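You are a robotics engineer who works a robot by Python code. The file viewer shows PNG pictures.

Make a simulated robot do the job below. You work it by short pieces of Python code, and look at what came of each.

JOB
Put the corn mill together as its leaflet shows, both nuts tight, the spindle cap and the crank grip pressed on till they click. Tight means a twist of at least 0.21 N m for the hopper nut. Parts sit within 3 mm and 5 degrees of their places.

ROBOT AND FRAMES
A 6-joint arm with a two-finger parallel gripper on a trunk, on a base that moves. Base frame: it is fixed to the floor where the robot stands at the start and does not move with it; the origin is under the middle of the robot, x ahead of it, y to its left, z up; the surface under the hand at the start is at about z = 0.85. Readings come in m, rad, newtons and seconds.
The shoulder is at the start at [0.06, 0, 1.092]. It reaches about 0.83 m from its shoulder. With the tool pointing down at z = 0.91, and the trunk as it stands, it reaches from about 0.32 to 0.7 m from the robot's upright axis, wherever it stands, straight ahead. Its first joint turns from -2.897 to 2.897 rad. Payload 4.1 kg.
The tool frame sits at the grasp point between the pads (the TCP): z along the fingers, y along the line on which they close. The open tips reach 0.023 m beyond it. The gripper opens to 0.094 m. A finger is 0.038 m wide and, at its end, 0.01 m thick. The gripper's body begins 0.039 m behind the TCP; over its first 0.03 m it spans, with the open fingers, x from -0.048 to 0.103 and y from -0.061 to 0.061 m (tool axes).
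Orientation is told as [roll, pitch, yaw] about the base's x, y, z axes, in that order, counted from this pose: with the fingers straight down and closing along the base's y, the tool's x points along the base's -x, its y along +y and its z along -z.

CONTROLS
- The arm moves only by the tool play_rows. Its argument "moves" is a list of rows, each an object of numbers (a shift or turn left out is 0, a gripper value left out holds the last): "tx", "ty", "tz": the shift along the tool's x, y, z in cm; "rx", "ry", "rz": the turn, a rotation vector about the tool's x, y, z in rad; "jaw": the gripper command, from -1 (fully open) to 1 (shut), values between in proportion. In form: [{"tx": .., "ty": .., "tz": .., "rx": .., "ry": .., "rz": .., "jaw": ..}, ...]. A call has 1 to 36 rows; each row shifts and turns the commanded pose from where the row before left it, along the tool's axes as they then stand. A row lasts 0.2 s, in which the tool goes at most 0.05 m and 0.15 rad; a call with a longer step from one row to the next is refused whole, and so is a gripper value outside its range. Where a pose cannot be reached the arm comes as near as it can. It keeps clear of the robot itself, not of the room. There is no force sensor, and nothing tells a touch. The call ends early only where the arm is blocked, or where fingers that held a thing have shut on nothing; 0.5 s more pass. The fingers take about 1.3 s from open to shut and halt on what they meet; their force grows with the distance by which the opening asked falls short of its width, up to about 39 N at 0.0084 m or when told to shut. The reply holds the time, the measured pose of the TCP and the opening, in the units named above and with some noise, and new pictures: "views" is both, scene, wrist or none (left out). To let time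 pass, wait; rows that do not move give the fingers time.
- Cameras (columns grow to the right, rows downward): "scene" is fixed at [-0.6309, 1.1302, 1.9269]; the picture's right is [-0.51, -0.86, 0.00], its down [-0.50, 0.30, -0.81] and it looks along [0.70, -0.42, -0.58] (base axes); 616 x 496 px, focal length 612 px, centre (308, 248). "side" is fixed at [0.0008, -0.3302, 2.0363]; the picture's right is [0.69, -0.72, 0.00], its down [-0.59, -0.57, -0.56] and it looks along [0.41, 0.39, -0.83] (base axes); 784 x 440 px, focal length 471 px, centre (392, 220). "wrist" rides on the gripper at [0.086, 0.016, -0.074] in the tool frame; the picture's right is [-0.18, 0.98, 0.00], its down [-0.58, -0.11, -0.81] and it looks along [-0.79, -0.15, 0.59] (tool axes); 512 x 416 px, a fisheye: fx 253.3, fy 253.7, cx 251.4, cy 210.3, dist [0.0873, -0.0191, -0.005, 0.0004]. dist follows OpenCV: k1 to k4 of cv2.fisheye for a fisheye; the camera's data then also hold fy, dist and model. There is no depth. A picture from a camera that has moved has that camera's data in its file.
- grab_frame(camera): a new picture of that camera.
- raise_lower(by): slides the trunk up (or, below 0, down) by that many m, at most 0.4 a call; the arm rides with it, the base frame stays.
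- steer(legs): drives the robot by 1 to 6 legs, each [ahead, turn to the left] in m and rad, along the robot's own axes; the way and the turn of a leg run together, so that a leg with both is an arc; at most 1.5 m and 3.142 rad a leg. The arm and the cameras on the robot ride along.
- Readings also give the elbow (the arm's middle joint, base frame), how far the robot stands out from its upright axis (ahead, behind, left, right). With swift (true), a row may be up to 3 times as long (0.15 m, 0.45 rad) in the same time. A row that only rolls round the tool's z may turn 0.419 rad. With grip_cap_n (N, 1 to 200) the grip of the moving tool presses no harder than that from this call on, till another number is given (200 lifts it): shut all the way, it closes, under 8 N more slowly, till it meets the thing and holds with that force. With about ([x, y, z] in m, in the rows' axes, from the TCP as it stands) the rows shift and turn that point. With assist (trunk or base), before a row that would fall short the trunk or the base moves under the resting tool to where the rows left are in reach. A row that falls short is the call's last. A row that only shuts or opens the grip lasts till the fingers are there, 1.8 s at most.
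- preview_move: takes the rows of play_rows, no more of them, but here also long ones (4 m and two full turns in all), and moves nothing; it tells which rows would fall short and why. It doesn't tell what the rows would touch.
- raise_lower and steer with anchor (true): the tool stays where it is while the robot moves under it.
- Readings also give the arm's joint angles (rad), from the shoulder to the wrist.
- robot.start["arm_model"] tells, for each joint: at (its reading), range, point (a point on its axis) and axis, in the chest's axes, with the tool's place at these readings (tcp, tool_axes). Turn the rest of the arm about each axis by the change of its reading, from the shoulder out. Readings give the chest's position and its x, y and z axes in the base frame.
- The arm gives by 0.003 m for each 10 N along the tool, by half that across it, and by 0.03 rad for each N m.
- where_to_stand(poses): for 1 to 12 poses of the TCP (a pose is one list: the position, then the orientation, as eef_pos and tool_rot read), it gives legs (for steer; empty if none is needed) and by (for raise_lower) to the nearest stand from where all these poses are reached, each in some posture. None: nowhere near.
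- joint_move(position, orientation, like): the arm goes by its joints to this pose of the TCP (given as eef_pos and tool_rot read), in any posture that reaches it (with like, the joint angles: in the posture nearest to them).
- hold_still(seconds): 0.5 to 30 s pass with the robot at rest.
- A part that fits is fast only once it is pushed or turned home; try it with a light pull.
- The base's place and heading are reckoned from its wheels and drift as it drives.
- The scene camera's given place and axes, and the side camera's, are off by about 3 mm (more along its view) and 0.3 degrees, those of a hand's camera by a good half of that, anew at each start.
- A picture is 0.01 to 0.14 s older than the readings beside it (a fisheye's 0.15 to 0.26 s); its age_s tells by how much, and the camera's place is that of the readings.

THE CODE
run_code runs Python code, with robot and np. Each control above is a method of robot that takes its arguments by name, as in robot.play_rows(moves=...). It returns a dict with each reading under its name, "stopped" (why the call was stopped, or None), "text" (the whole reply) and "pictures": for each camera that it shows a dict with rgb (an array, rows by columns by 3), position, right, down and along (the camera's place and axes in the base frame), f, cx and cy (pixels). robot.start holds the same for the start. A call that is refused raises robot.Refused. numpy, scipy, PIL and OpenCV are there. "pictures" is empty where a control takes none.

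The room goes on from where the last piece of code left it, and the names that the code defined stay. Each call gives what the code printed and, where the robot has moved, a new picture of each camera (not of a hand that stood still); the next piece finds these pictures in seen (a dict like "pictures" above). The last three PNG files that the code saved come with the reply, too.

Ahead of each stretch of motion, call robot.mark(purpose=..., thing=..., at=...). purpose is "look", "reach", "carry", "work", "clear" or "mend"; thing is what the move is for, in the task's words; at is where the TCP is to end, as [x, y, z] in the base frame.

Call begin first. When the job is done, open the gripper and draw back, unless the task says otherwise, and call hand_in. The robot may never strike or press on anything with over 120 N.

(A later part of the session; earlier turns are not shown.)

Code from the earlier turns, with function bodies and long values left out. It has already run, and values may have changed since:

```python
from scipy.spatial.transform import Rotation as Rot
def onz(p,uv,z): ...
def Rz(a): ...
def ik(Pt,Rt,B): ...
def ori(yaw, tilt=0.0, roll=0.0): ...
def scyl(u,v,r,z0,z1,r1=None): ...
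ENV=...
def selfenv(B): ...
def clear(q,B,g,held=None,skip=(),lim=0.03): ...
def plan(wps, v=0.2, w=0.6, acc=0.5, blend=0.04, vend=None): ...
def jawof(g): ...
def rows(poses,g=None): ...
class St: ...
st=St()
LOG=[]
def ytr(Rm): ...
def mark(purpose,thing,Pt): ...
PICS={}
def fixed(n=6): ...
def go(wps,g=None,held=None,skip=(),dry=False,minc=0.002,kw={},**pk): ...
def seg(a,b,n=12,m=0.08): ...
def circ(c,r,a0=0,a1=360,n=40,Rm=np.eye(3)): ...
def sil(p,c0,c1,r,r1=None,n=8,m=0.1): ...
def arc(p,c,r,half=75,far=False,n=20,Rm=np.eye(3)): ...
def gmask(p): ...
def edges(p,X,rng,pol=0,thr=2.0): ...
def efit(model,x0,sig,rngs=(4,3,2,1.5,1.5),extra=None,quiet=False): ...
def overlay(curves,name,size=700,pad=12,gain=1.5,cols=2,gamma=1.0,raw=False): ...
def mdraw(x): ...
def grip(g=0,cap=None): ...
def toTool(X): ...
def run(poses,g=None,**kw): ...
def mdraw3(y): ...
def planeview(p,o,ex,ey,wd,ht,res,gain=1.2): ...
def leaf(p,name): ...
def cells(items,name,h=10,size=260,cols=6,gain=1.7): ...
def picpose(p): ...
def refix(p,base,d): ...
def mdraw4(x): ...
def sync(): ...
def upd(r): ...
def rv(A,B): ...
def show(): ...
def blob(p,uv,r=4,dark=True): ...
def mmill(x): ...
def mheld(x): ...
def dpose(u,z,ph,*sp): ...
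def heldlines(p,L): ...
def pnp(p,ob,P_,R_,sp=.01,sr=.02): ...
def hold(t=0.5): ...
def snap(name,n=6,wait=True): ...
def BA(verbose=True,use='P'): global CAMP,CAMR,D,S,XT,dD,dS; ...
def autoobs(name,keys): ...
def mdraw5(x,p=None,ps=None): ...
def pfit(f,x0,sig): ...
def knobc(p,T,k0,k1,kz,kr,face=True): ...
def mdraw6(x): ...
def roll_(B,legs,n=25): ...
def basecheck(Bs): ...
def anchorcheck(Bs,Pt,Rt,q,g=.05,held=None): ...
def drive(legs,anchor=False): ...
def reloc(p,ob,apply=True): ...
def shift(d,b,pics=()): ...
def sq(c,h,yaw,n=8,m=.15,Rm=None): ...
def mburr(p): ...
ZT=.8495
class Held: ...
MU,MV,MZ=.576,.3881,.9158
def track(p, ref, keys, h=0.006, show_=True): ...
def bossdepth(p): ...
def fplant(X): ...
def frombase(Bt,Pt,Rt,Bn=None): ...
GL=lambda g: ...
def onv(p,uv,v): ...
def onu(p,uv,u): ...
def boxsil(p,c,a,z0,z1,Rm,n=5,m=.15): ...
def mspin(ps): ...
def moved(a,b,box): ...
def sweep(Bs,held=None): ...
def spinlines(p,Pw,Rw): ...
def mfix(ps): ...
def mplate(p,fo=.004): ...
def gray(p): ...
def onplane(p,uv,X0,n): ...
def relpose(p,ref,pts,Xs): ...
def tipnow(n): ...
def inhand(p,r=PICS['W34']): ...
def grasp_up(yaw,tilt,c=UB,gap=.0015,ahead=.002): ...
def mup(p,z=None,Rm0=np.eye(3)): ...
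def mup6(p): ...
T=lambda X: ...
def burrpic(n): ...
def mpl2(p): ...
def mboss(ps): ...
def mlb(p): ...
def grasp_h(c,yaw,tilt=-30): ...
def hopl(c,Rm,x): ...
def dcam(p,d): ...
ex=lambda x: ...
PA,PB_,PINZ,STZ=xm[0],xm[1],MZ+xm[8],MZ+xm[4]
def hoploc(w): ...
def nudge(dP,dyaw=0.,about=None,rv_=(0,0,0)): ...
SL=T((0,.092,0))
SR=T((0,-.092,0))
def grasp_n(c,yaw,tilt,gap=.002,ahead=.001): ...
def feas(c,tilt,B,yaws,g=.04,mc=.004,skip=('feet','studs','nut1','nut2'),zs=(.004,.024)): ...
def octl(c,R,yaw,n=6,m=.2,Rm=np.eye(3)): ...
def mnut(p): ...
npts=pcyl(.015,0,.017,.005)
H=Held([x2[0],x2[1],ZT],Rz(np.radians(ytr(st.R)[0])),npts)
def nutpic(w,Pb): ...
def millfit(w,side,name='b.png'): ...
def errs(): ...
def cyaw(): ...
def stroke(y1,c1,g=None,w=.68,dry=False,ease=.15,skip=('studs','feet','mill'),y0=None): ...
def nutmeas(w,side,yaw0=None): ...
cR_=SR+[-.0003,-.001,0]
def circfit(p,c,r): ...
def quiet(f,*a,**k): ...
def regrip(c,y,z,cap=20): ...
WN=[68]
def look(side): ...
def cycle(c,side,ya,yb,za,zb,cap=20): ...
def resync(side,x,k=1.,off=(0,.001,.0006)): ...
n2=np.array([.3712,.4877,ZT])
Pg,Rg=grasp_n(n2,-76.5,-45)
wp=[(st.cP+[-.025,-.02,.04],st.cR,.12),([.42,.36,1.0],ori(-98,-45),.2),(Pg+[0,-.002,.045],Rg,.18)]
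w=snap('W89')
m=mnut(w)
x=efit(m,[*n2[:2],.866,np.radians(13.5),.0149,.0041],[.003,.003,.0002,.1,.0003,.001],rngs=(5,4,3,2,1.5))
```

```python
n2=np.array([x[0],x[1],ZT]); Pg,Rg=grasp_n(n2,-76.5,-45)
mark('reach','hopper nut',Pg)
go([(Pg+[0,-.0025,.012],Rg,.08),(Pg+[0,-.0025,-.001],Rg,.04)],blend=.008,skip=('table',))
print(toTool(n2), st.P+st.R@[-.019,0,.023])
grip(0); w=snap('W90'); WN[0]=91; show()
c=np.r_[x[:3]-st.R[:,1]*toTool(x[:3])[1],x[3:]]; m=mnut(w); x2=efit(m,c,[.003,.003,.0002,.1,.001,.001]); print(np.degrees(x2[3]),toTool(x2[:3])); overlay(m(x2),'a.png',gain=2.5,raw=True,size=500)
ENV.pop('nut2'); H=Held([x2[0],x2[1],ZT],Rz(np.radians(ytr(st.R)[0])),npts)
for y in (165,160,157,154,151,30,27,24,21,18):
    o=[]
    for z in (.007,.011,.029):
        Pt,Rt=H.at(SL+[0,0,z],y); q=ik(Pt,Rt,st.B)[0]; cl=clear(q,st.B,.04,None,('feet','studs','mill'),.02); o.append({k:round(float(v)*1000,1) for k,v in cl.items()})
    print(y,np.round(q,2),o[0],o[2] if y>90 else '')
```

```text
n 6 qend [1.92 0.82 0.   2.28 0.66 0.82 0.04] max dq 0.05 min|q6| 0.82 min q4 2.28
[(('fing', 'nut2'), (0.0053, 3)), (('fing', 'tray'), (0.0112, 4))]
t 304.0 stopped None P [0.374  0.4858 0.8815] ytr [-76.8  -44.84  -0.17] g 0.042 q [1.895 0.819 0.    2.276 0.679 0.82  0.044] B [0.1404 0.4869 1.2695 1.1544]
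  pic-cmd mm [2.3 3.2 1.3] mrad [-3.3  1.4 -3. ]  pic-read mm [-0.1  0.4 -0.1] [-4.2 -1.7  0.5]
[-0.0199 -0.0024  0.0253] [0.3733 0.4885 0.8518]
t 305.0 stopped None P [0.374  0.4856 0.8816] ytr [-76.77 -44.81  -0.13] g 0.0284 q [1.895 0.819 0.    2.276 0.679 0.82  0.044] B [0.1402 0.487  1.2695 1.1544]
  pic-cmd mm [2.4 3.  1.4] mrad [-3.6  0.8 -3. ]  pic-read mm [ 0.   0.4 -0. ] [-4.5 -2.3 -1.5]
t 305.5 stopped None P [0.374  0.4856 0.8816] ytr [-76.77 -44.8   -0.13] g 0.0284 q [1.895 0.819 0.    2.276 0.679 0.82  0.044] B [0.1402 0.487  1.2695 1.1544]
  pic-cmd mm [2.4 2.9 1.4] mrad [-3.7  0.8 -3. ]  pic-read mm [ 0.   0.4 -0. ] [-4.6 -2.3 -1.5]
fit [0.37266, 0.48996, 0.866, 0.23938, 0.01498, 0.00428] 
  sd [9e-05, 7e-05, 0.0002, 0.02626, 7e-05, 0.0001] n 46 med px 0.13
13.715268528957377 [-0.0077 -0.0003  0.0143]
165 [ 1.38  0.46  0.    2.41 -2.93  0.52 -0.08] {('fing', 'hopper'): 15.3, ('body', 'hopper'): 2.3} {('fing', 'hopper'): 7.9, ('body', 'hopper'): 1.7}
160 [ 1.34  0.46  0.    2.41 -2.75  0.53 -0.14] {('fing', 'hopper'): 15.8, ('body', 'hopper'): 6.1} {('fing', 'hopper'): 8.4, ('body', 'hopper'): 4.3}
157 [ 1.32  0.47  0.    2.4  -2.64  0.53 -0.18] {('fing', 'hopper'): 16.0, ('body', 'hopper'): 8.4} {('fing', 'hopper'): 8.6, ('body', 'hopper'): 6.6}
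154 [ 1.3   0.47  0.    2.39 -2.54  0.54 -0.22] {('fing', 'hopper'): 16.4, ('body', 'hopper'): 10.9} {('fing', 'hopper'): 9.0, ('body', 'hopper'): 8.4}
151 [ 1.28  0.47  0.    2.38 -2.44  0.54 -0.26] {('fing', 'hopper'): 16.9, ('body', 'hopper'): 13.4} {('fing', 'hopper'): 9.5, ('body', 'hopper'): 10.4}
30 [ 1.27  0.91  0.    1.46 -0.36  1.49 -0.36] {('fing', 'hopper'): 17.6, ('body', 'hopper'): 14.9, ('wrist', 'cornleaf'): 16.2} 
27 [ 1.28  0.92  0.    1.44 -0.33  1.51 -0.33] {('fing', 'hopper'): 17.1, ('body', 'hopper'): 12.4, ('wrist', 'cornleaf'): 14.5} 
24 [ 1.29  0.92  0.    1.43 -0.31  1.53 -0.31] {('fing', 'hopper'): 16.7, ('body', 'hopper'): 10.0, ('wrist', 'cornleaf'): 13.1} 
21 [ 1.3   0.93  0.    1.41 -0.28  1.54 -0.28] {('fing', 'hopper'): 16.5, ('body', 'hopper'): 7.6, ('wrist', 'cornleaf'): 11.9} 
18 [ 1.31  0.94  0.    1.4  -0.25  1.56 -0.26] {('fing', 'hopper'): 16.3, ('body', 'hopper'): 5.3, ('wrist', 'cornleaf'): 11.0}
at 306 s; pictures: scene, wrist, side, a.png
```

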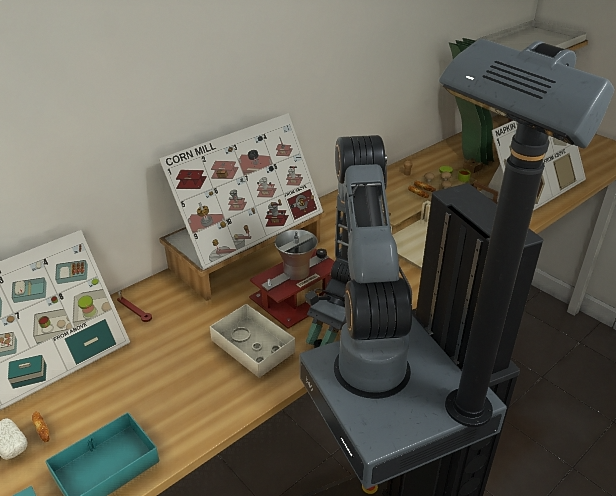

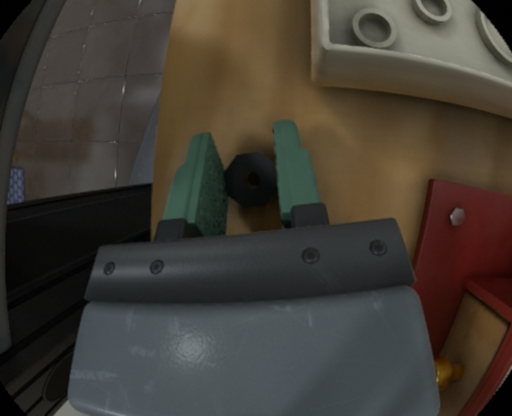

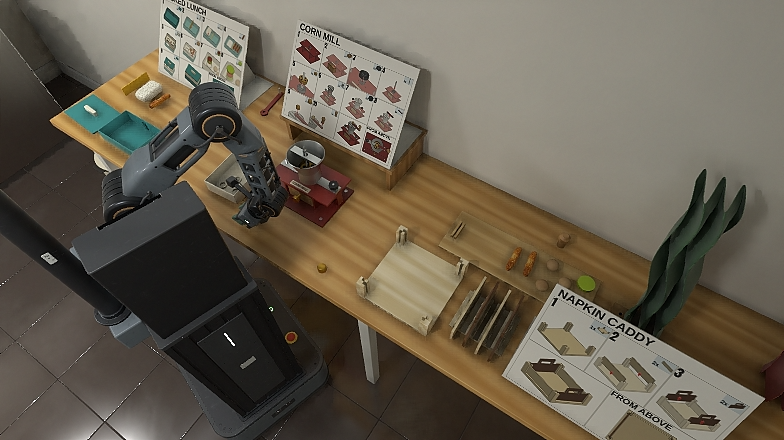

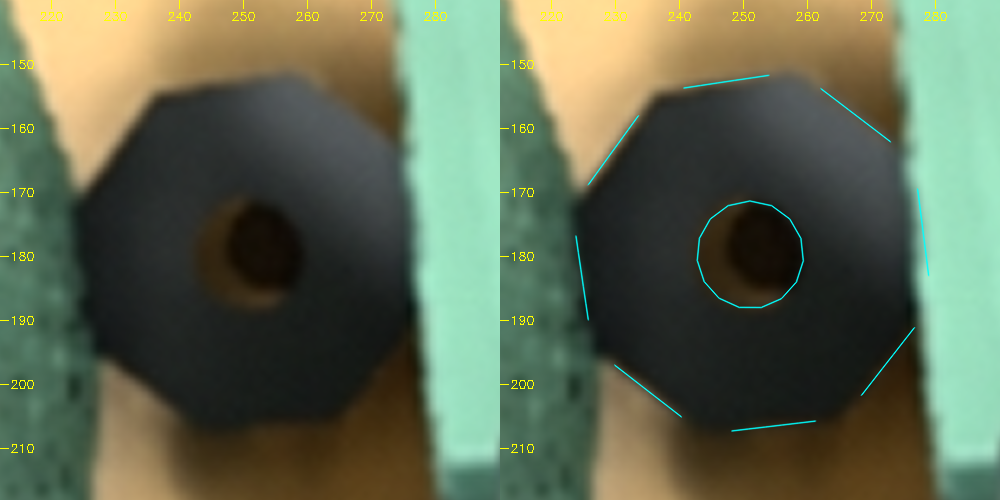

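```python
wp=[(st.cP+[0,0,.08],st.cR,.15),H.at([.44,.54,1.0],-10,.2),H.at([.52,.56,1.0],70,.2),H.at([SL[0]-.005,SL[1]+.012,.968],150,.2),H.at([SL[0]-.001,SL[1]-.001,.955],154,.1),H.at([SL[0]-.001,SL[1]-.001,.9445],154,.05)]
pk=dict(held=H.pts,skip=('table',),blend=[.04,.1,.1,.015,.006],v=.2,w=.68)
go(wp,dry=True,**pk)
mark('carry','hopper nut',H.at([SL[0],SL[1],.927],154)[0])
go(wp,**pk)
w=snap('W91'); WN[0]=92; show(); Pb=H.now(); nutpic(w,Pb); q=millfit(w,1); print((q['P']+q['R']@H.p-SL)*1000,(st.cP+st.cR@H.p-SL)*1000)
```

```text
n 37 qend [ 1.3   0.47  0.    2.39 -2.55  0.54 -0.22] max dq 0.26 min|q6| 0.51 min q4 1.89
[(('held', 'studs'), (0.0035, 36)), (('body', 'hopper'), (0.008, 36)), (('fing', 'hopper'), (0.0107, 35)), (('fing', 'studs'), (0.0116, 36)), (('fing', 'tray'), (0.0128, 0)), (('held', 'feet'), (0.0247, 36)), (('fing', 'feet'), (0.027, 36)), (('held', 'mill'), (0.028, 36))]
n 37 qend [ 1.3   0.47  0.    2.39 -2.55  0.54 -0.22] max dq 0.26 min|q6| 0.51 min q4 1.89
[(('held', 'studs'), (0.0035, 36)), (('body', 'hopper'), (0.008, 36)), (('fing', 'hopper'), (0.0107, 35)), (('fing', 'studs'), (0.0116, 36)), (('fing', 'tray'), (0.0128, 0)), (('held', 'feet'), (0.0247, 36)), (('fing', 'feet'), (0.027, 36)), (('held', 'mill'), (0.028, 36))]
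t 313.2 stopped None P [0.5729 0.4837 0.9771] ytr [153.69 -44.48   0.16] g 0.0284 q [ 1.283  0.476  0.     2.377 -2.501  0.529 -0.246] B [0.1401 0.487  1.2695 1.1544]
  pic-cmd mm [1.9 2.9 0.5] mrad [-0.8  6.7 -9.2]  pic-read mm [-1.2 -0.6 -0.2] [ 0.6  2.6 -0.8]
t 313.7 stopped None P [0.573  0.4836 0.9768] ytr [153.71 -44.5    0.2 ] g 0.0284 q [ 1.283  0.476  0.     2.377 -2.501  0.531 -0.246] B [0.1402 0.487  1.2695 1.1544]
  pic-cmd mm [2.  2.8 0.2] mrad [-1.4  6.5 -9.2]  pic-read mm [-1.2 -0.5 -0.2] [ 0.1  2.5 -2.8]
part at [0.577  0.4819 0.9447] rot xyz deg [  0.23  -0.3  153.47] lean mrad [6.5 1.3]
true-pic [-0.27  0.18 -0.59  0.17 -0.54  2.42]
[ 0.5287  1.9465 28.274 ] [-1.  -1.  28.7]
at 314 s; pictures: scene, wrist, side, a.png, b.png
```

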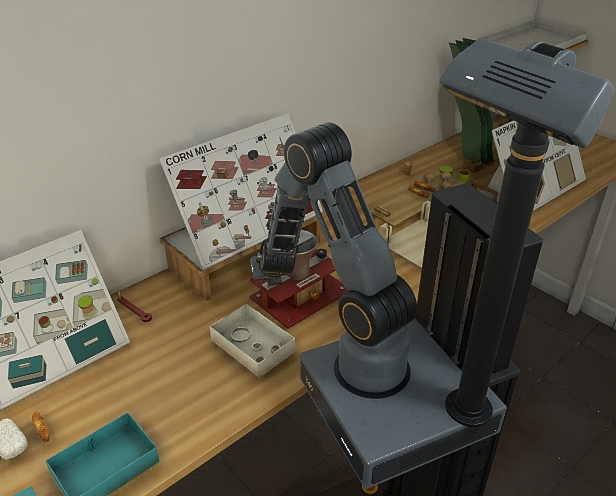

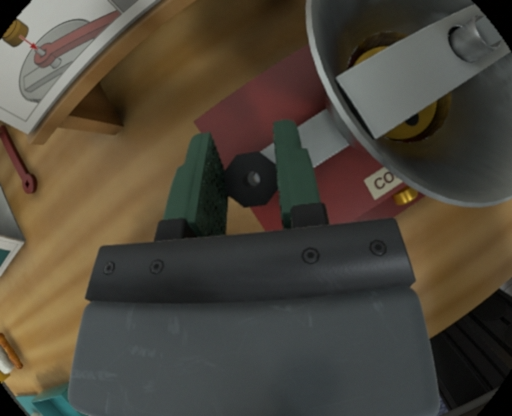

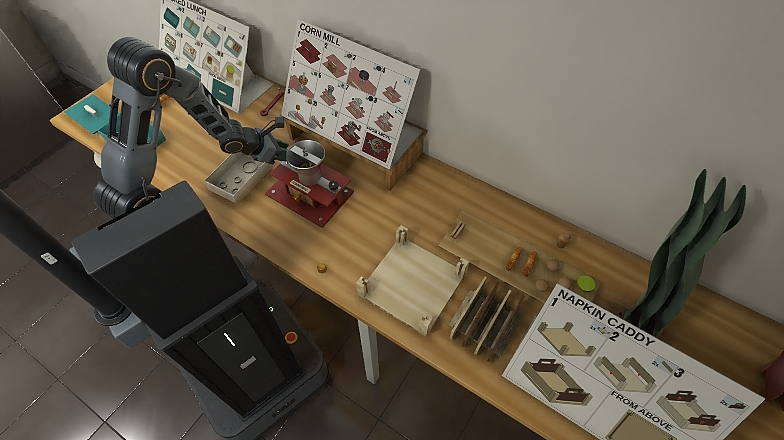

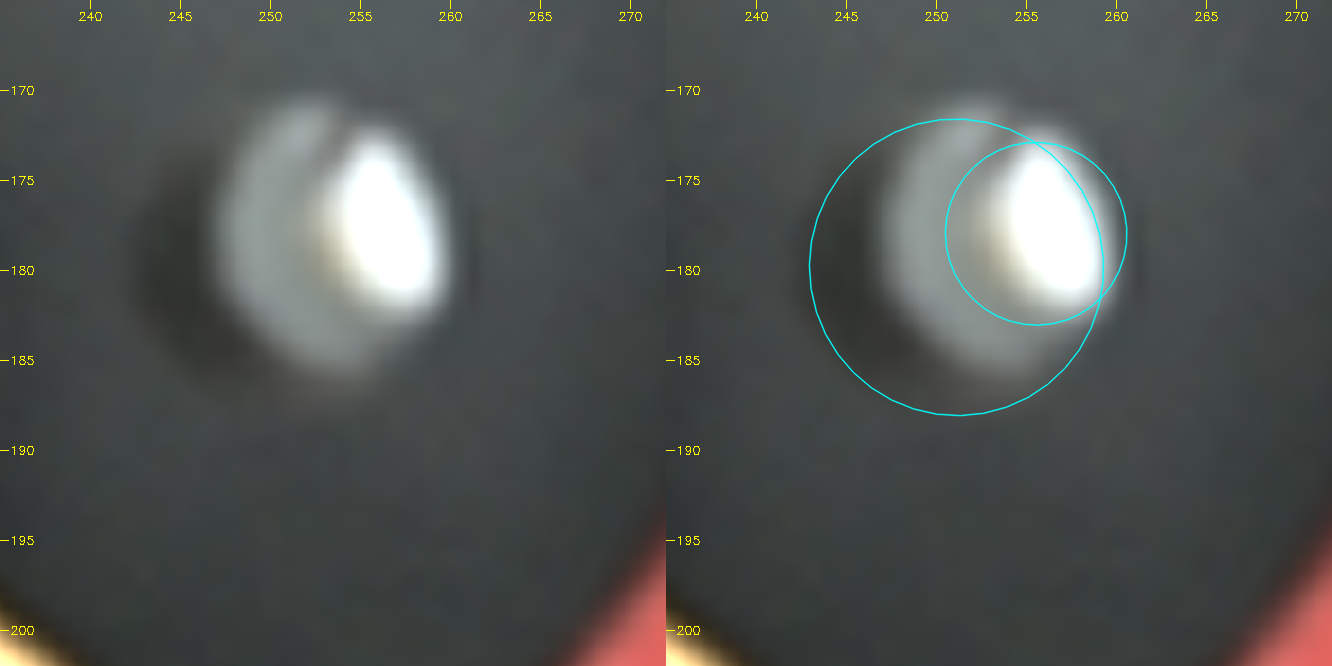

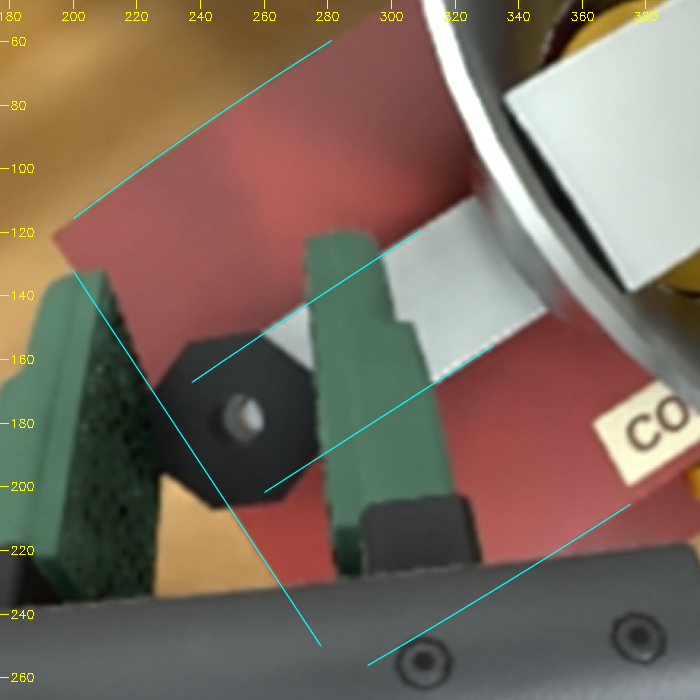

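```python
print(onz(w,(258.9,176.9),STZ)-Pb)
quiet(go,[nudge([-.0005,-.0016,-.001])+(.015,),nudge([-.0005,-.0016,-.0045])+(.015,)],blend=.001,skip=('studs',))
w=snap('W92'); WN[0]=93; errs(); Pb=H.now(); nutpic(w,Pb); q=millfit(w,1); print((q['P']+q['R']@H.p-SL)*1000,(st.cP+st.cR@H.p-SL)*1000)
```

```text
[-0.0006 -0.002  -0.0045]
  err pic/read/fk [[1.3, 2.1, 0.0, -2.1, 6.2, -8.7], [3.4, 3.4, 0.0, -1.6, 5.2, -6.1], [3.1, 4.0, 0.1, -0.6, 6.1, -4.0]]
part at [0.576  0.4796 0.94  ] rot xyz deg [  0.27  -0.26 153.5 ] lean mrad [6.2 2.1]
true-pic [-0.53 -0.07  0.4   0.14 -0.6   1.16]
[-0.7524 -0.5452 24.6456] [-1.5 -2.6 24.2]
at 315 s; pictures: scene, wrist, side, a.png, b.png
```

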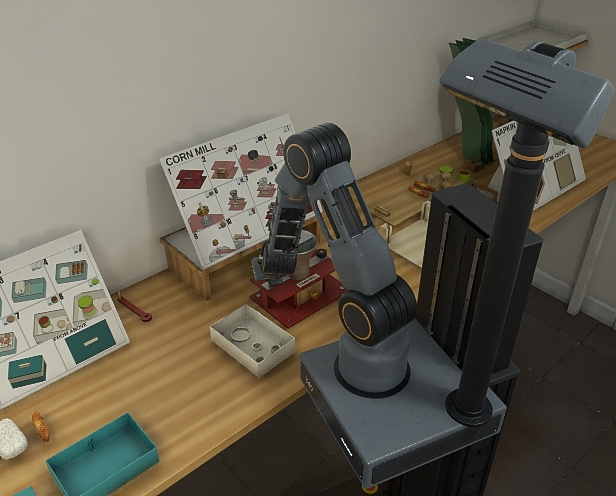

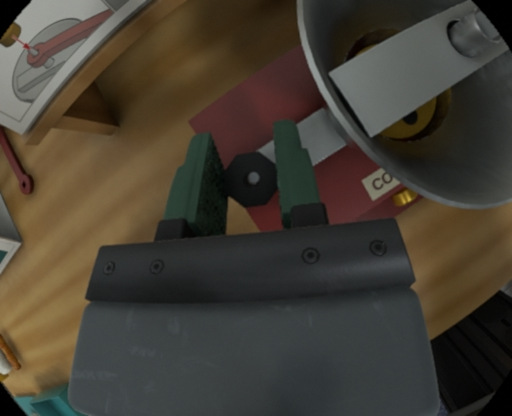

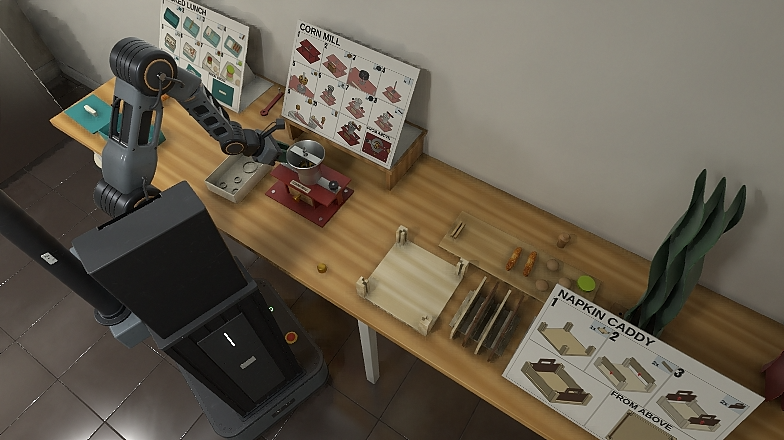

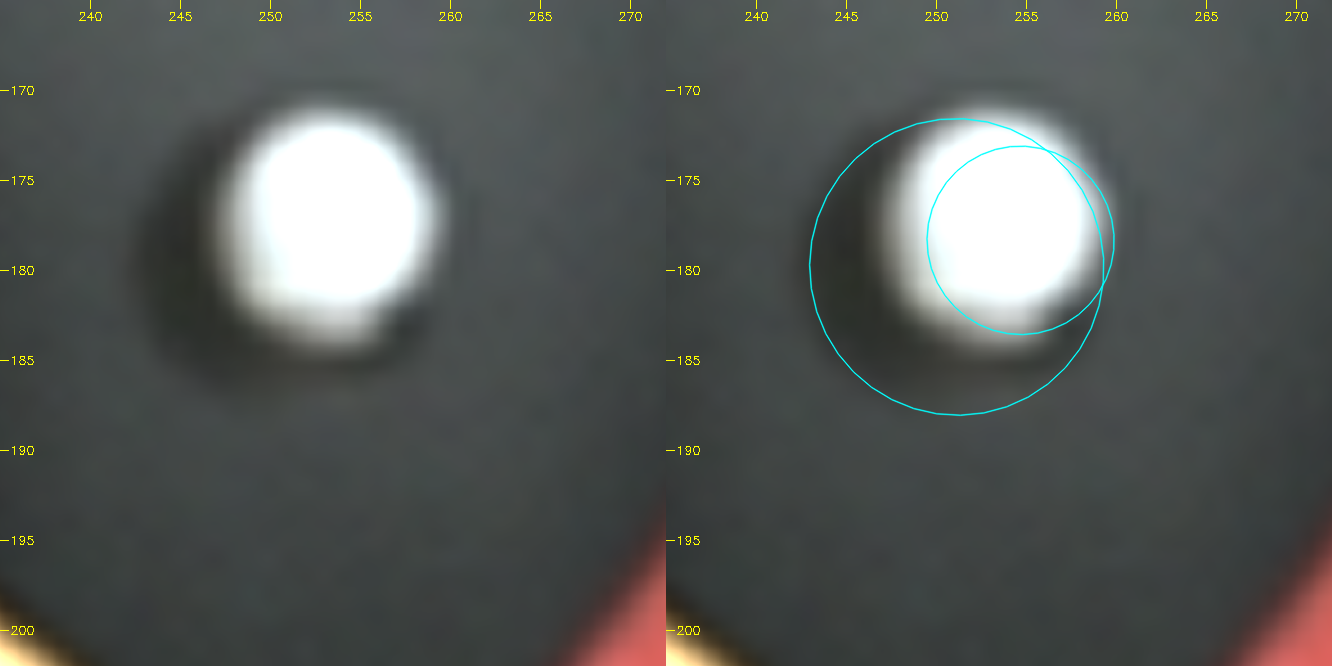

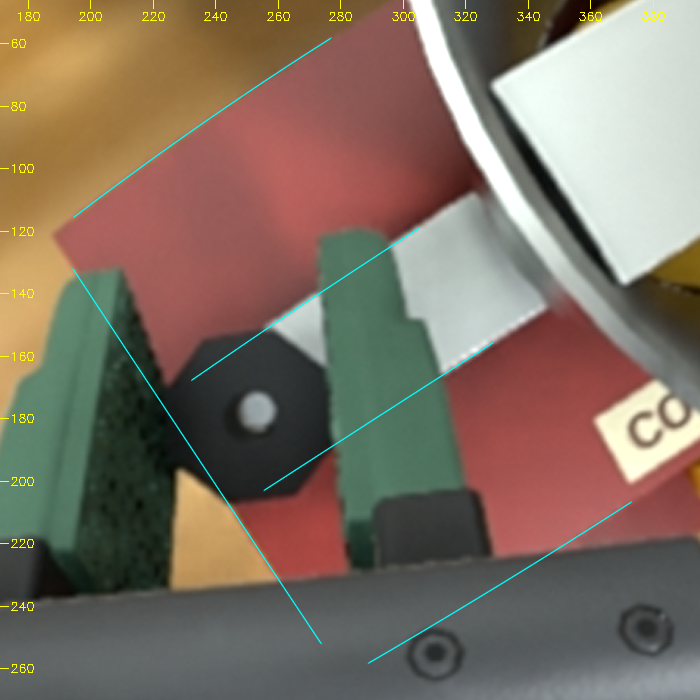

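```python
quiet(go,[nudge([.0006,.0003,-.0005])+(.012,),nudge([.0006,.0003,-.006])+(.015,)],blend=.0005,skip=('studs',)); e=errs()
assert e[2]<2.5
quiet(go,[nudge([0,0,-.0107])+(.02,)],skip=('studs','feet')); e0,x0=look(1)
cL_=SL+[-.0008,-.0017,0]
mark('work','hopper nut',H.at(cL_+[0,0,.008],27)[0])
stroke(27,cL_+[0,0,.008],ease=1.); e1,x1=look(1); print(np.degrees(x0[1]-x1[1])%45,127%45)
```

```text
err pic/read/fk [[1.4, 1.5, 1.3, -1.5, 5.8, -7.7], [2.0, 1.9, 1.6, -1.6, 5.2, -6.1], [3.8, 4.1, 0.6, -0.6, 4.6, -4.8]]
W 93 g 0.0284
  err pic/read/fk [[0.9, 1.1, 3.4, -1.3, 2.7, -9.4], [3.5, 2.0, 3.5, -1.5, 0.7, -9.0], [4.2, 3.1, 4.1, -1.2, 0.7, -5.9]]
true-pic [-0.09  0.97  0.21  0.16 -0.51 -0.26]
nut z mm 11.00 yaw 19.4 [ 0.14 -0.27] hand [-0.07 -0.26 11.08] hand yaw 153.56 cmd [-0.9 -2.3  7.5]
n 19 qend [ 1.28  0.96  0.    1.43 -0.34  1.48 -0.32] max dq 0.23 min|q6| 0.59 min q4 1.43
[(('body', 'hopper'), (0.0094, 0)), (('wrist', 'cornleaf'), (0.0158, 18)), (('fing', 'hopper'), (0.0188, 0))]
t 321.0 stopped None P [0.5805 0.4809 0.9598] ytr [ 26.98 -45.28  -0.02] g 0.0284 q [ 1.276  0.969  0.     1.414 -0.335  1.497 -0.326] B [0.1396 0.486  1.2695 1.1547]
  pic-cmd mm [1.1 0.2 3.9] mrad [-2.5  8.  -1.8]  pic-read mm [-0.3 -0.2  1.7] [-1.7 -1.8 -0.3]
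W 94 g 0.0283
  err pic/read/fk [[0.9, 0.2, 4.0, -1.0, 8.7, -2.2], [1.1, 0.3, 2.3, -0.8, 9.7, 0.5], [1.2, 1.6, 2.0, -0.5, 12.6, 2.2]]
true-pic [ 0.1   0.92 -1.09  0.06  0.21  3.25]
nut z mm 11.06 yaw 28.8 [ 0.08 -0.86] hand [ 0.22 -0.63 10.93] hand yaw 27.25 cmd [-0.8 -1.7  8. ]
35.58106968982689 37
at 322 s; pictures: scene, wrist, side, b.png, a.png
```

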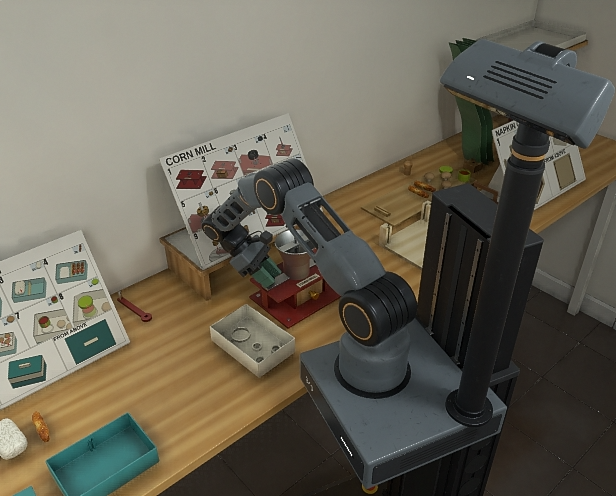

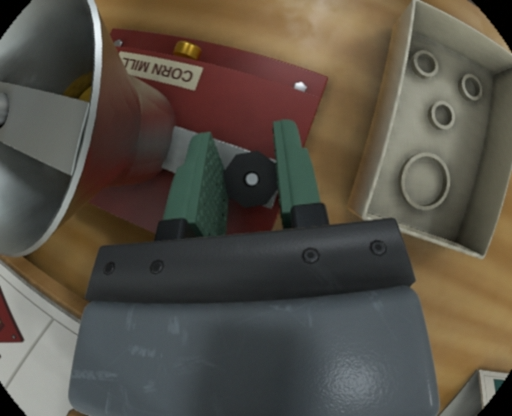

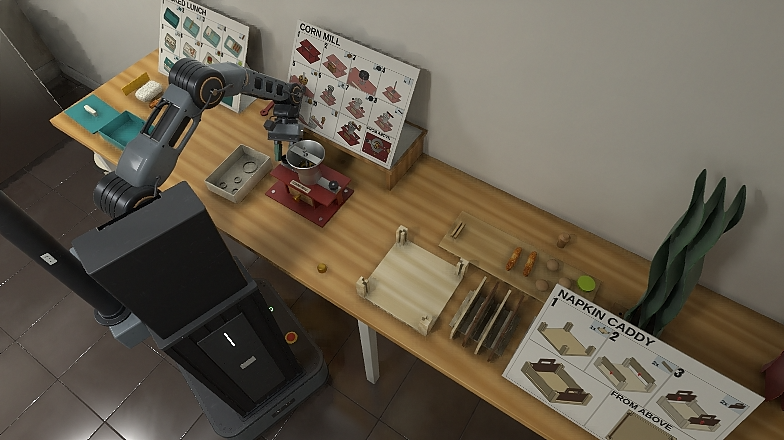

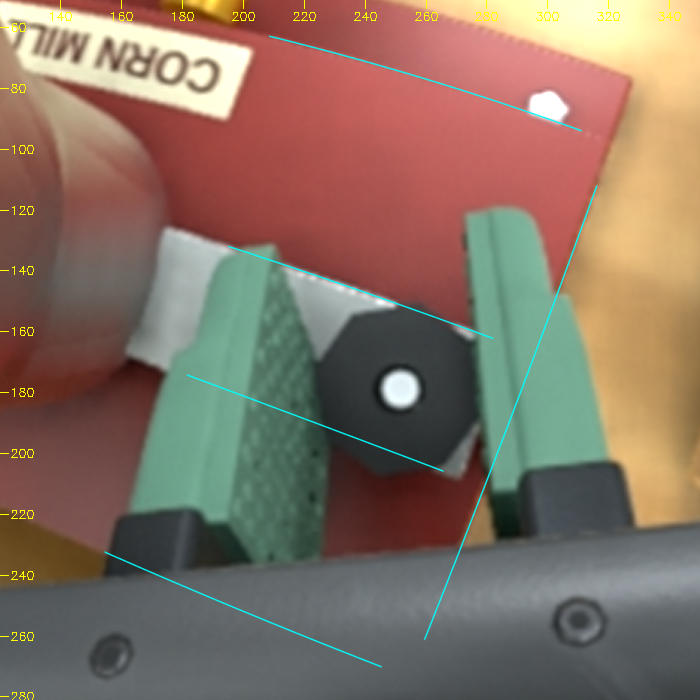

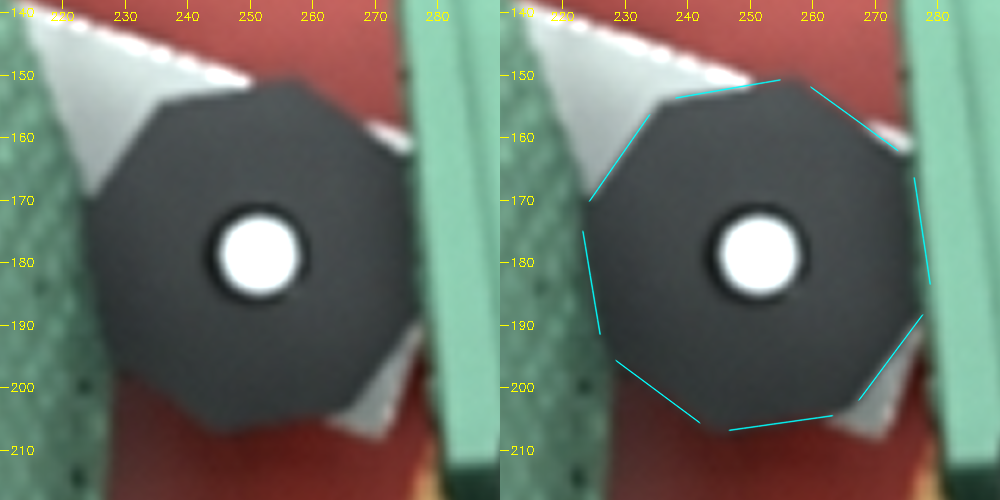

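```python
NS=dict(z=.0102,y=x1[1],d=np.zeros(3),tot=127)
def cyc2(c,side,ya,yb,cap=28):
    quiet(run,[(st.cP,st.cR),H.at(c+[0,0,NS['z']],cyaw())]) if (st.cP+st.cR@H.p-c)[2]<NS['z']-.001 else None
    quiet(grip,.04); st.cP=st.cP+NS['d']; quiet(stroke,ya,c+[0,0,NS['z']],w=.72); quiet(grip,0,cap)
    w=snap('W%d'%WN[0],wait=False); WN[0]+=1; x=nutmeas(w,side); q=quiet(millfit,w,side)
    NS['d']=.6*((q['P']+q['R']@H.p)-(SL+np.r_[x[2:4],NS['z']+.0005])); y0=x[1]
    NS['z']-=.00042; quiet(stroke,yb,c+[0,0,NS['z']-.0006],ease=1.); e=errs()
    w=snap('W%d'%WN[0],wait=NS['tot']>600); WN[0]+=1; x=nutmeas(w,side); NS['tot']+=ya-yb
    sl=((ya-yb)-np.degrees(y0-x[1])+5)%45-5; print('total',NS['tot'],'slip %.1f'%sl,'yaw err %.1f'%e[5],'g',st.g); return sl,e[5]
for i in range(3):
    sl,ye=cyc2(cL_,1,154,27)
    if abs(sl)>4 or ye>10: break
```

```text
true-pic [-0.74  1.97 -0.32  0.19 -0.69  1.71]
nut z mm 10.45 yaw 29.9 [ 0.14 -0.18] hand [ 0.12 -0.33 10.29] hand yaw 153.66 cmd [-0.8 -1.7 10.2]
  err pic/read/fk [[0.5, 1.1, 1.2, 3.1, 6.3, -4.2], [1.5, 0.4, 1.5, 2.9, 7.2, -1.7], [1.9, 1.9, 1.3, 1.4, 6.2, -0.3]]
true-pic [ 0.3   0.48  0.07 -0.05 -0.05 41.56]
nut z mm 10.38 yaw 39.8 [ 0.07 -0.48] hand [ 0.11 -0.29 10.47] hand yaw 29.46 cmd [-0.8  -1.7   9.18]
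total 254 slip 1.9 yaw err -2.1 g 0.0291
true-pic [-1.4   1.1  -0.21  0.25 -0.63 -0.98]
nut z mm 10.09 yaw 38.0 [ 0.16 -0.22] hand [-0.08 -0.13 11.07] hand yaw 153.67 cmd [-0.8  -1.7   9.78]
  err pic/read/fk [[-0.2, 1.3, 2.3, 4.9, 9.0, -4.4], [1.0, 2.2, 2.9, 4.5, 10.2, -2.5], [0.7, 2.9, 2.2, 5.7, 10.9, -0.4]]
true-pic [2.88 1.46 5.92 0.09 0.1  4.81]
nut z mm 15.76 yaw 44.5 [1.72 0.71] hand [ 1.88  1.07 16.96] hand yaw 27.52 cmd [-0.8  -1.7   8.76]
total 381 slip -1.6 yaw err -2.4 g 0.0289
true-pic [-1.13  0.8   0.05  0.07 -0.41  0.55]
nut z mm 9.46 yaw 44.5 [ 0.12 -0.3 ] hand [ 1.29 -0.91 10.78] hand yaw 154.00 cmd [-0.8  -1.7   9.36]
  err pic/read/fk [[-2.0, 0.1, 1.4, 4.3, 18.4, -7.1], [0.8, -0.2, 2.3, 2.9, 19.5, -6.4], [-0.2, 1.7, 3.4, 3.9, 17.5, -3.2]]
true-pic [ 1.6   0.87  0.61  0.03  0.21 41.34]
nut z mm 9.16 yaw 10.3 [ 0.18 -0.45] hand [-1.15 -0.94 10.38] hand yaw 29.67 cmd [-0.8  -1.7   8.34]
total 508 slip 2.8 yaw err -5.6 g 0.0284
at 352 s; pictures: scene, wrist, side, b.png, a.png
```

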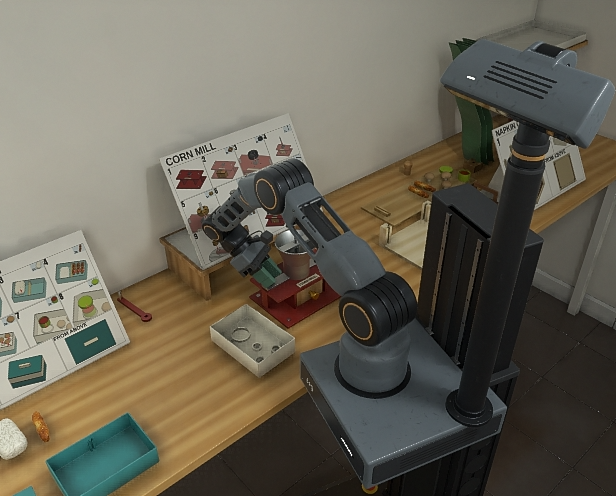

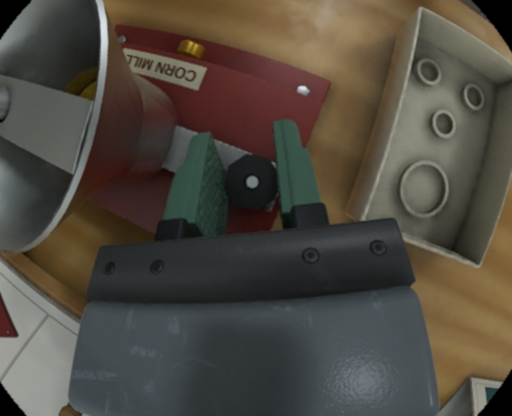

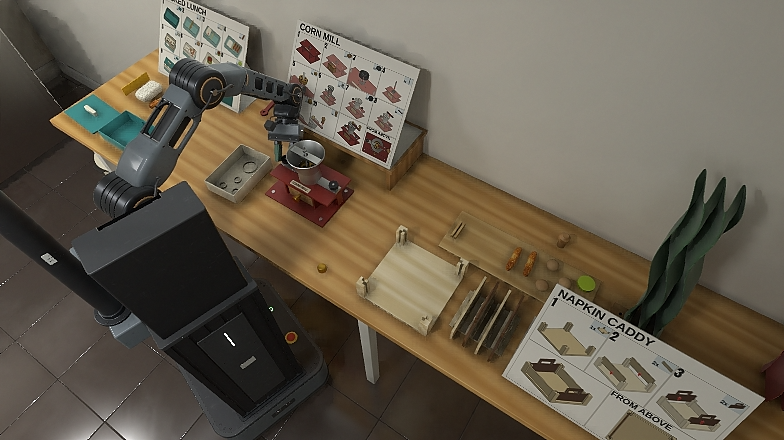

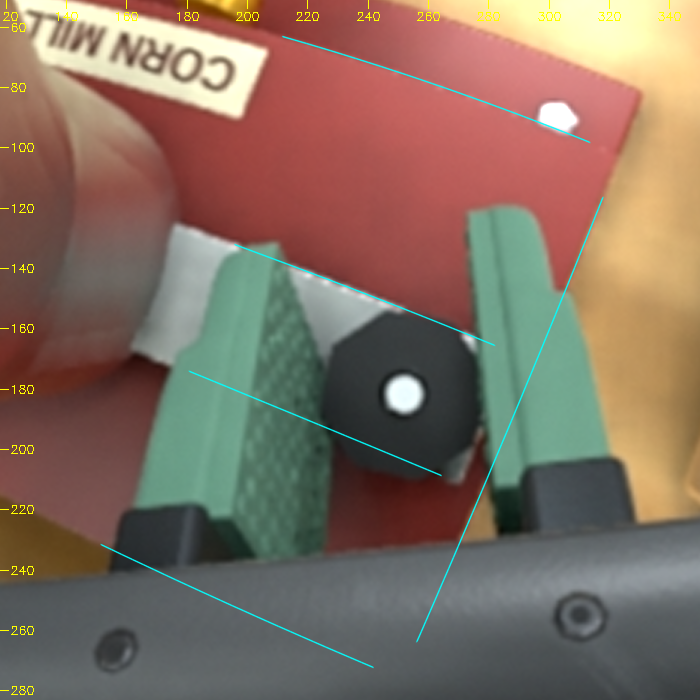

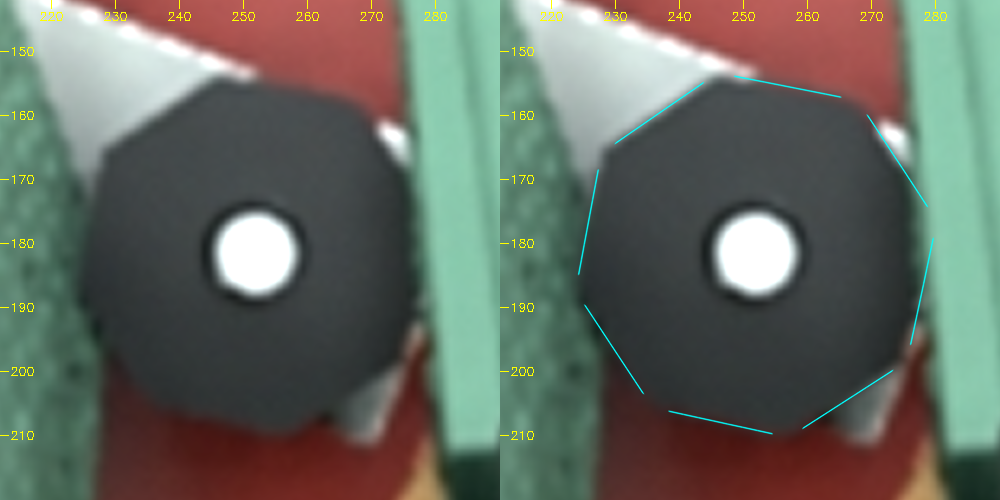

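```python
for L in LOG[-14:]: print(L['time_s'],np.round(ytr(L['R']),2),L['grip_width'])
print(ytr(H.at(SL,27)[1]))
NS['r']=np.array([.002,.011,0])
def cyc2(c,side,ya,yb,cap=28):
    quiet(grip,.04); n=st.cP+st.cR@H.p+NS['d']; st.cR=Rot.from_rotvec(NS['r']).as_matrix()@st.cR; st.cP=n-st.cR@H.p
    quiet(stroke,ya,c+[0,0,NS['z']],w=.72); quiet(grip,0,cap); e=errs(); NS['r']=e[3:]*[.0006,.0006,0]
    w=snap('W%d'%WN[0],wait=False); WN[0]+=1; x=nutmeas(w,side); q=quiet(millfit,w,side)
    NS['d']=.6*((q['P']+q['R']@H.p)-(SL+np.r_[x[2:4],NS['z']+.0003])); y0=x[1]
    NS['z']-=.00042; quiet(stroke,yb,c+[0,0,NS['z']-.0006],ease=1.); e=errs()
    w=snap('W%d'%WN[0]); WN[0]+=1; x=nutmeas(w,side); NS['tot']+=ya-yb
    sl=((ya-yb)-np.degrees(y0-x[1])+5)%45-5; print('total',NS['tot'],'slip %.1f'%sl,'yaw err %.1f'%e[5],'g',st.g); return sl,e[5]
for i in range(3):
    sl,ye=cyc2(cL_,1,154,27)
    if abs(sl)>4 or ye>10: break
```

```text
321.5 [ 27.05 -45.28   0.11] 0.0283
321.9 [ 27.18 -45.35   0.38] 0.0283
322.9 [ 26.73 -44.93  -0.37] 0.0401
326.8 [153.54 -44.79  -0.22] 0.0401
327.7 [153.59 -44.74  -0.14] 0.0291
331.6 [ 27.08 -45.04   0.32] 0.0291
332.7 [ 26.61 -44.97  -0.18] 0.0398
336.5 [154.06 -44.5    0.47] 0.0398
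338.0 [153.75 -44.58   0.06] 0.0289
341.9 [ 27.24 -45.14   0.56] 0.0289
342.6 [ 26.84 -45.    -0.04] 0.0399
346.4 [153.87 -44.72   0.22] 0.0399
347.8 [153.98 -44.71   0.27] 0.0284
351.7 [ 27.3  -45.63   0.86] 0.0284
[ 27.   -44.8   -0.13]
  err pic/read/fk [[2.6, 0.1, 2.4, -2.3, -3.7, -5.2], [4.1, 1.1, 3.0, -3.0, -4.1, -1.3], [3.1, 2.7, 4.3, -3.0, -4.9, -1.6]]
true-pic [-1.22  0.96  0.08  0.09 -0.4   1.02]
nut z mm 9.25 yaw 6.4 [ 0.09 -0.3 ] hand [ 0.62 -0.61 11.46] hand yaw 153.78 cmd [-0.8  -1.7   8.94]
  err pic/read/fk [[-0.8, 0.3, 3.4, 0.3, 4.5, -10.0], [0.3, 1.1, 4.3, 1.7, 6.5, -10.2], [-0.7, 2.2, 4.5, 0.5, 7.1, -7.3]]
true-pic [ 1.63  0.19  0.11 -0.01 -0.02  4.02]
nut z mm 9.18 yaw 15.2 [ 0.2  -0.85] hand [-0.35 -0.92 11.69] hand yaw 26.79 cmd [-0.8  -1.7   7.92]
total 635 slip 0.8 yaw err -9.2 g 0.0284
  err pic/read/fk [[2.1, -0.5, 0.9, -2.0, 1.7, -7.8], [3.5, 0.9, 2.5, -1.5, 0.7, -5.0], [4.1, 2.5, 1.6, -1.4, -0.5, -4.0]]
true-pic [-0.5   1.5   0.96  0.08 -0.77  1.85]
nut z mm 8.93 yaw 14.6 [ 0.19 -0.24] hand [ 0.78 -0.66 10.43] hand yaw 153.78 cmd [-0.8  -1.7   8.52]
  err pic/read/fk [[-1.0, -1.5, 3.0, 1.1, 8.3, -12.2], [-0.4, -0.2, 3.3, -0.1, 10.1, -8.3], [0.6, 3.3, 4.8, -0.2, 11.0, -8.0]]
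true-pic [ 1.2   2.28  0.4  -0.1  -0.01  4.56]
nut z mm 9.07 yaw 22.6 [ 0.21 -0.81] hand [-0.48 -0.96 10.88] hand yaw 26.69 cmd [-0.8 -1.7  7.5]
total 762 slip 0.0 yaw err -9.5 g 0.0291
  err pic/read/fk [[1.5, -0.4, 3.3, -1.8, -1.4, -4.0], [4.1, 0.6, 2.9, -2.2, -2.3, -2.3], [3.3, 2.2, 3.9, -2.6, -2.8, 0.1]]
true-pic [ 0.28  1.19 -0.88  0.1  -0.44  1.26]
nut z mm 8.57 yaw 23.4 [ 0.15 -0.3 ] hand [ 1.04 -0.85 10.5 ] hand yaw 153.89 cmd [-0.8 -1.7  8.1]
  err pic/read/fk [[-1.4, -0.4, 3.0, 2.7, 8.2, -7.3], [1.1, 0.2, 4.5, 1.1, 10.7, -5.7], [0.5, 1.6, 3.6, 1.0, 10.1, -3.7]]
true-pic [ 1.5   1.17  0.56 -0.03  0.07  3.42]
nut z mm 8.95 yaw 31.0 [ 0.19 -0.57] hand [-0.74 -0.93 10.64] hand yaw 27.10 cmd [-0.8  -1.7   7.08]
total 889 slip -0.4 yaw err -5.6 g 0.0287
at 383 s; pictures: scene, wrist, side, b.png, a.png
```

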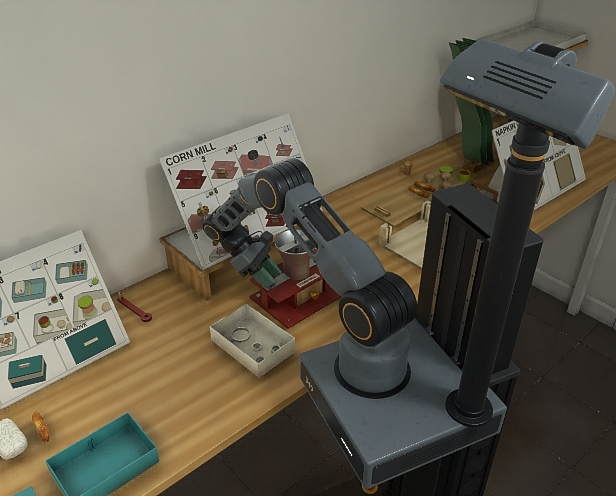

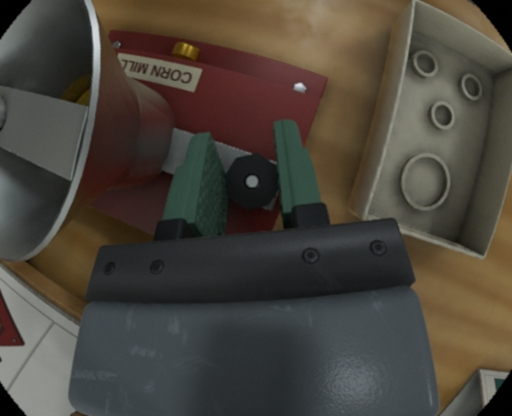

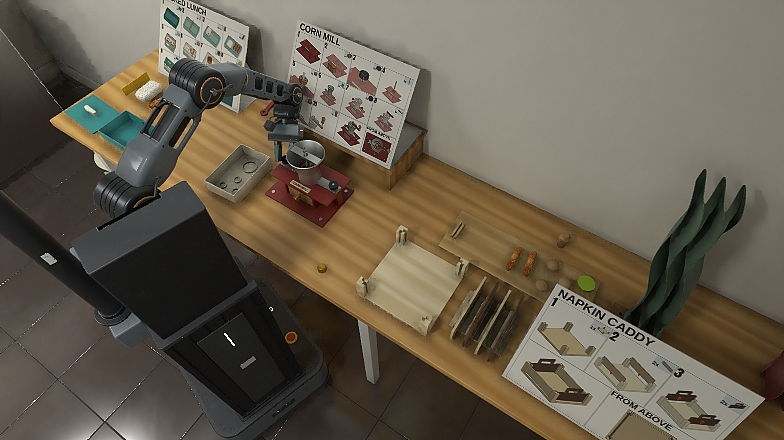

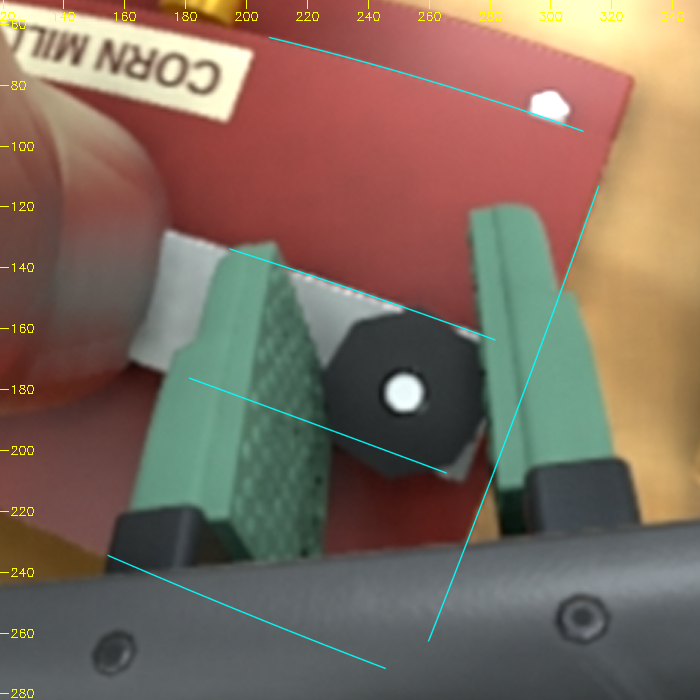

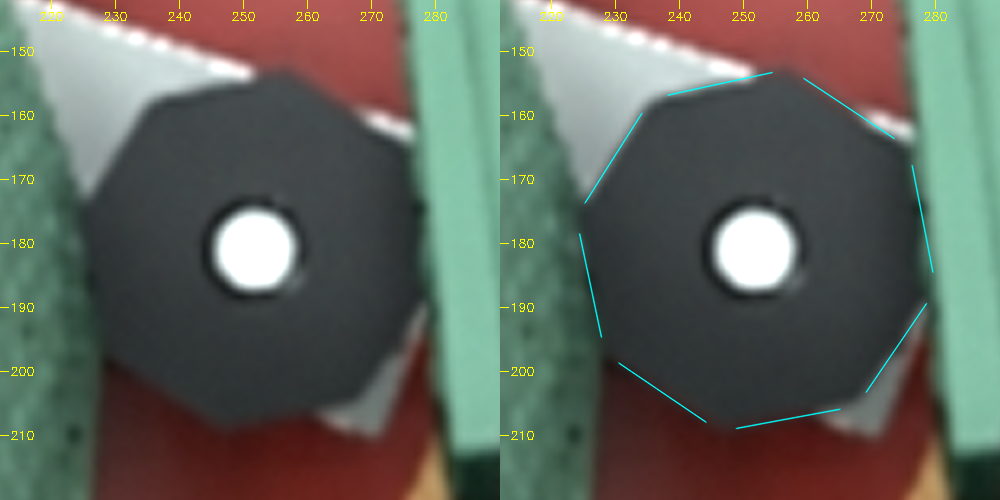

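```python
NS['z']-=.0005
sl,ye=cyc2(cL_,1,154,27)
if abs(sl)<4 and ye<5: sl,ye=cyc2(cL_,1,135,27)
```

```text
err pic/read/fk [[1.6, 0.5, 2.2, -4.6, 3.8, -9.6], [3.1, 2.2, 1.6, -4.2, 3.2, -9.5], [3.8, 2.2, 1.6, -3.3, 2.9, -7.1]]
true-pic [-0.33  0.69 -0.39  0.12 -0.43  0.34]
nut z mm 7.88 yaw 31.2 [ 0.22 -0.18] hand [ 0.45 -0.49  9.02] hand yaw 153.79 cmd [-0.8  -1.7   7.18]
  err pic/read/fk [[-1.1, 1.1, 2.7, 8.2, 8.0, -3.4], [1.1, 1.1, 2.3, 5.9, 7.6, -2.5], [0.8, 2.2, 2.5, 6.1, 8.6, -1.2]]
true-pic [ 1.61  0.25 -0.1  -0.07  0.24  2.8 ]
nut z mm 8.05 yaw 39.6 [-0.01 -0.34] hand [-0.3  -0.44  8.73] hand yaw 27.52 cmd [-0.8  -1.7   6.16]
total 1016 slip 0.3 yaw err -2.4 g 0.0285
  err pic/read/fk [[2.2, -2.6, 2.6, 1.0, 5.5, -10.3], [4.4, -0.7, 3.4, 1.2, 4.5, -7.1], [4.4, 0.7, 1.5, 0.9, 4.6, -5.9]]
true-pic [-0.26  0.63 -0.86  0.34 -2.8   1.04]
nut z mm 7.74 yaw 38.3 [ 0.26 -0.24] hand [ 1.19 -3.66  8.51] hand yaw 134.53 cmd [-0.8  -1.7   6.76]
  err pic/read/fk [[1.4, 0.7, 1.7, 9.6, 1.2, 8.9], [1.7, 0.9, 3.4, 9.0, 0.2, 10.3], [2.5, 2.4, 2.0, 9.1, 2.4, 12.4]]
true-pic [0.88 1.41 0.97 0.01 0.56 5.41]
nut z mm 7.65 yaw 39.3 [ 0.04 -0.45] hand [1.37 0.39 8.45] hand yaw 28.12 cmd [-0.8  -1.7   5.74]
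total 1124 slip 18.9 yaw err 10.5 g 0.0289
at 403 s; pictures: scene, wrist, side, b.png, a.png
```

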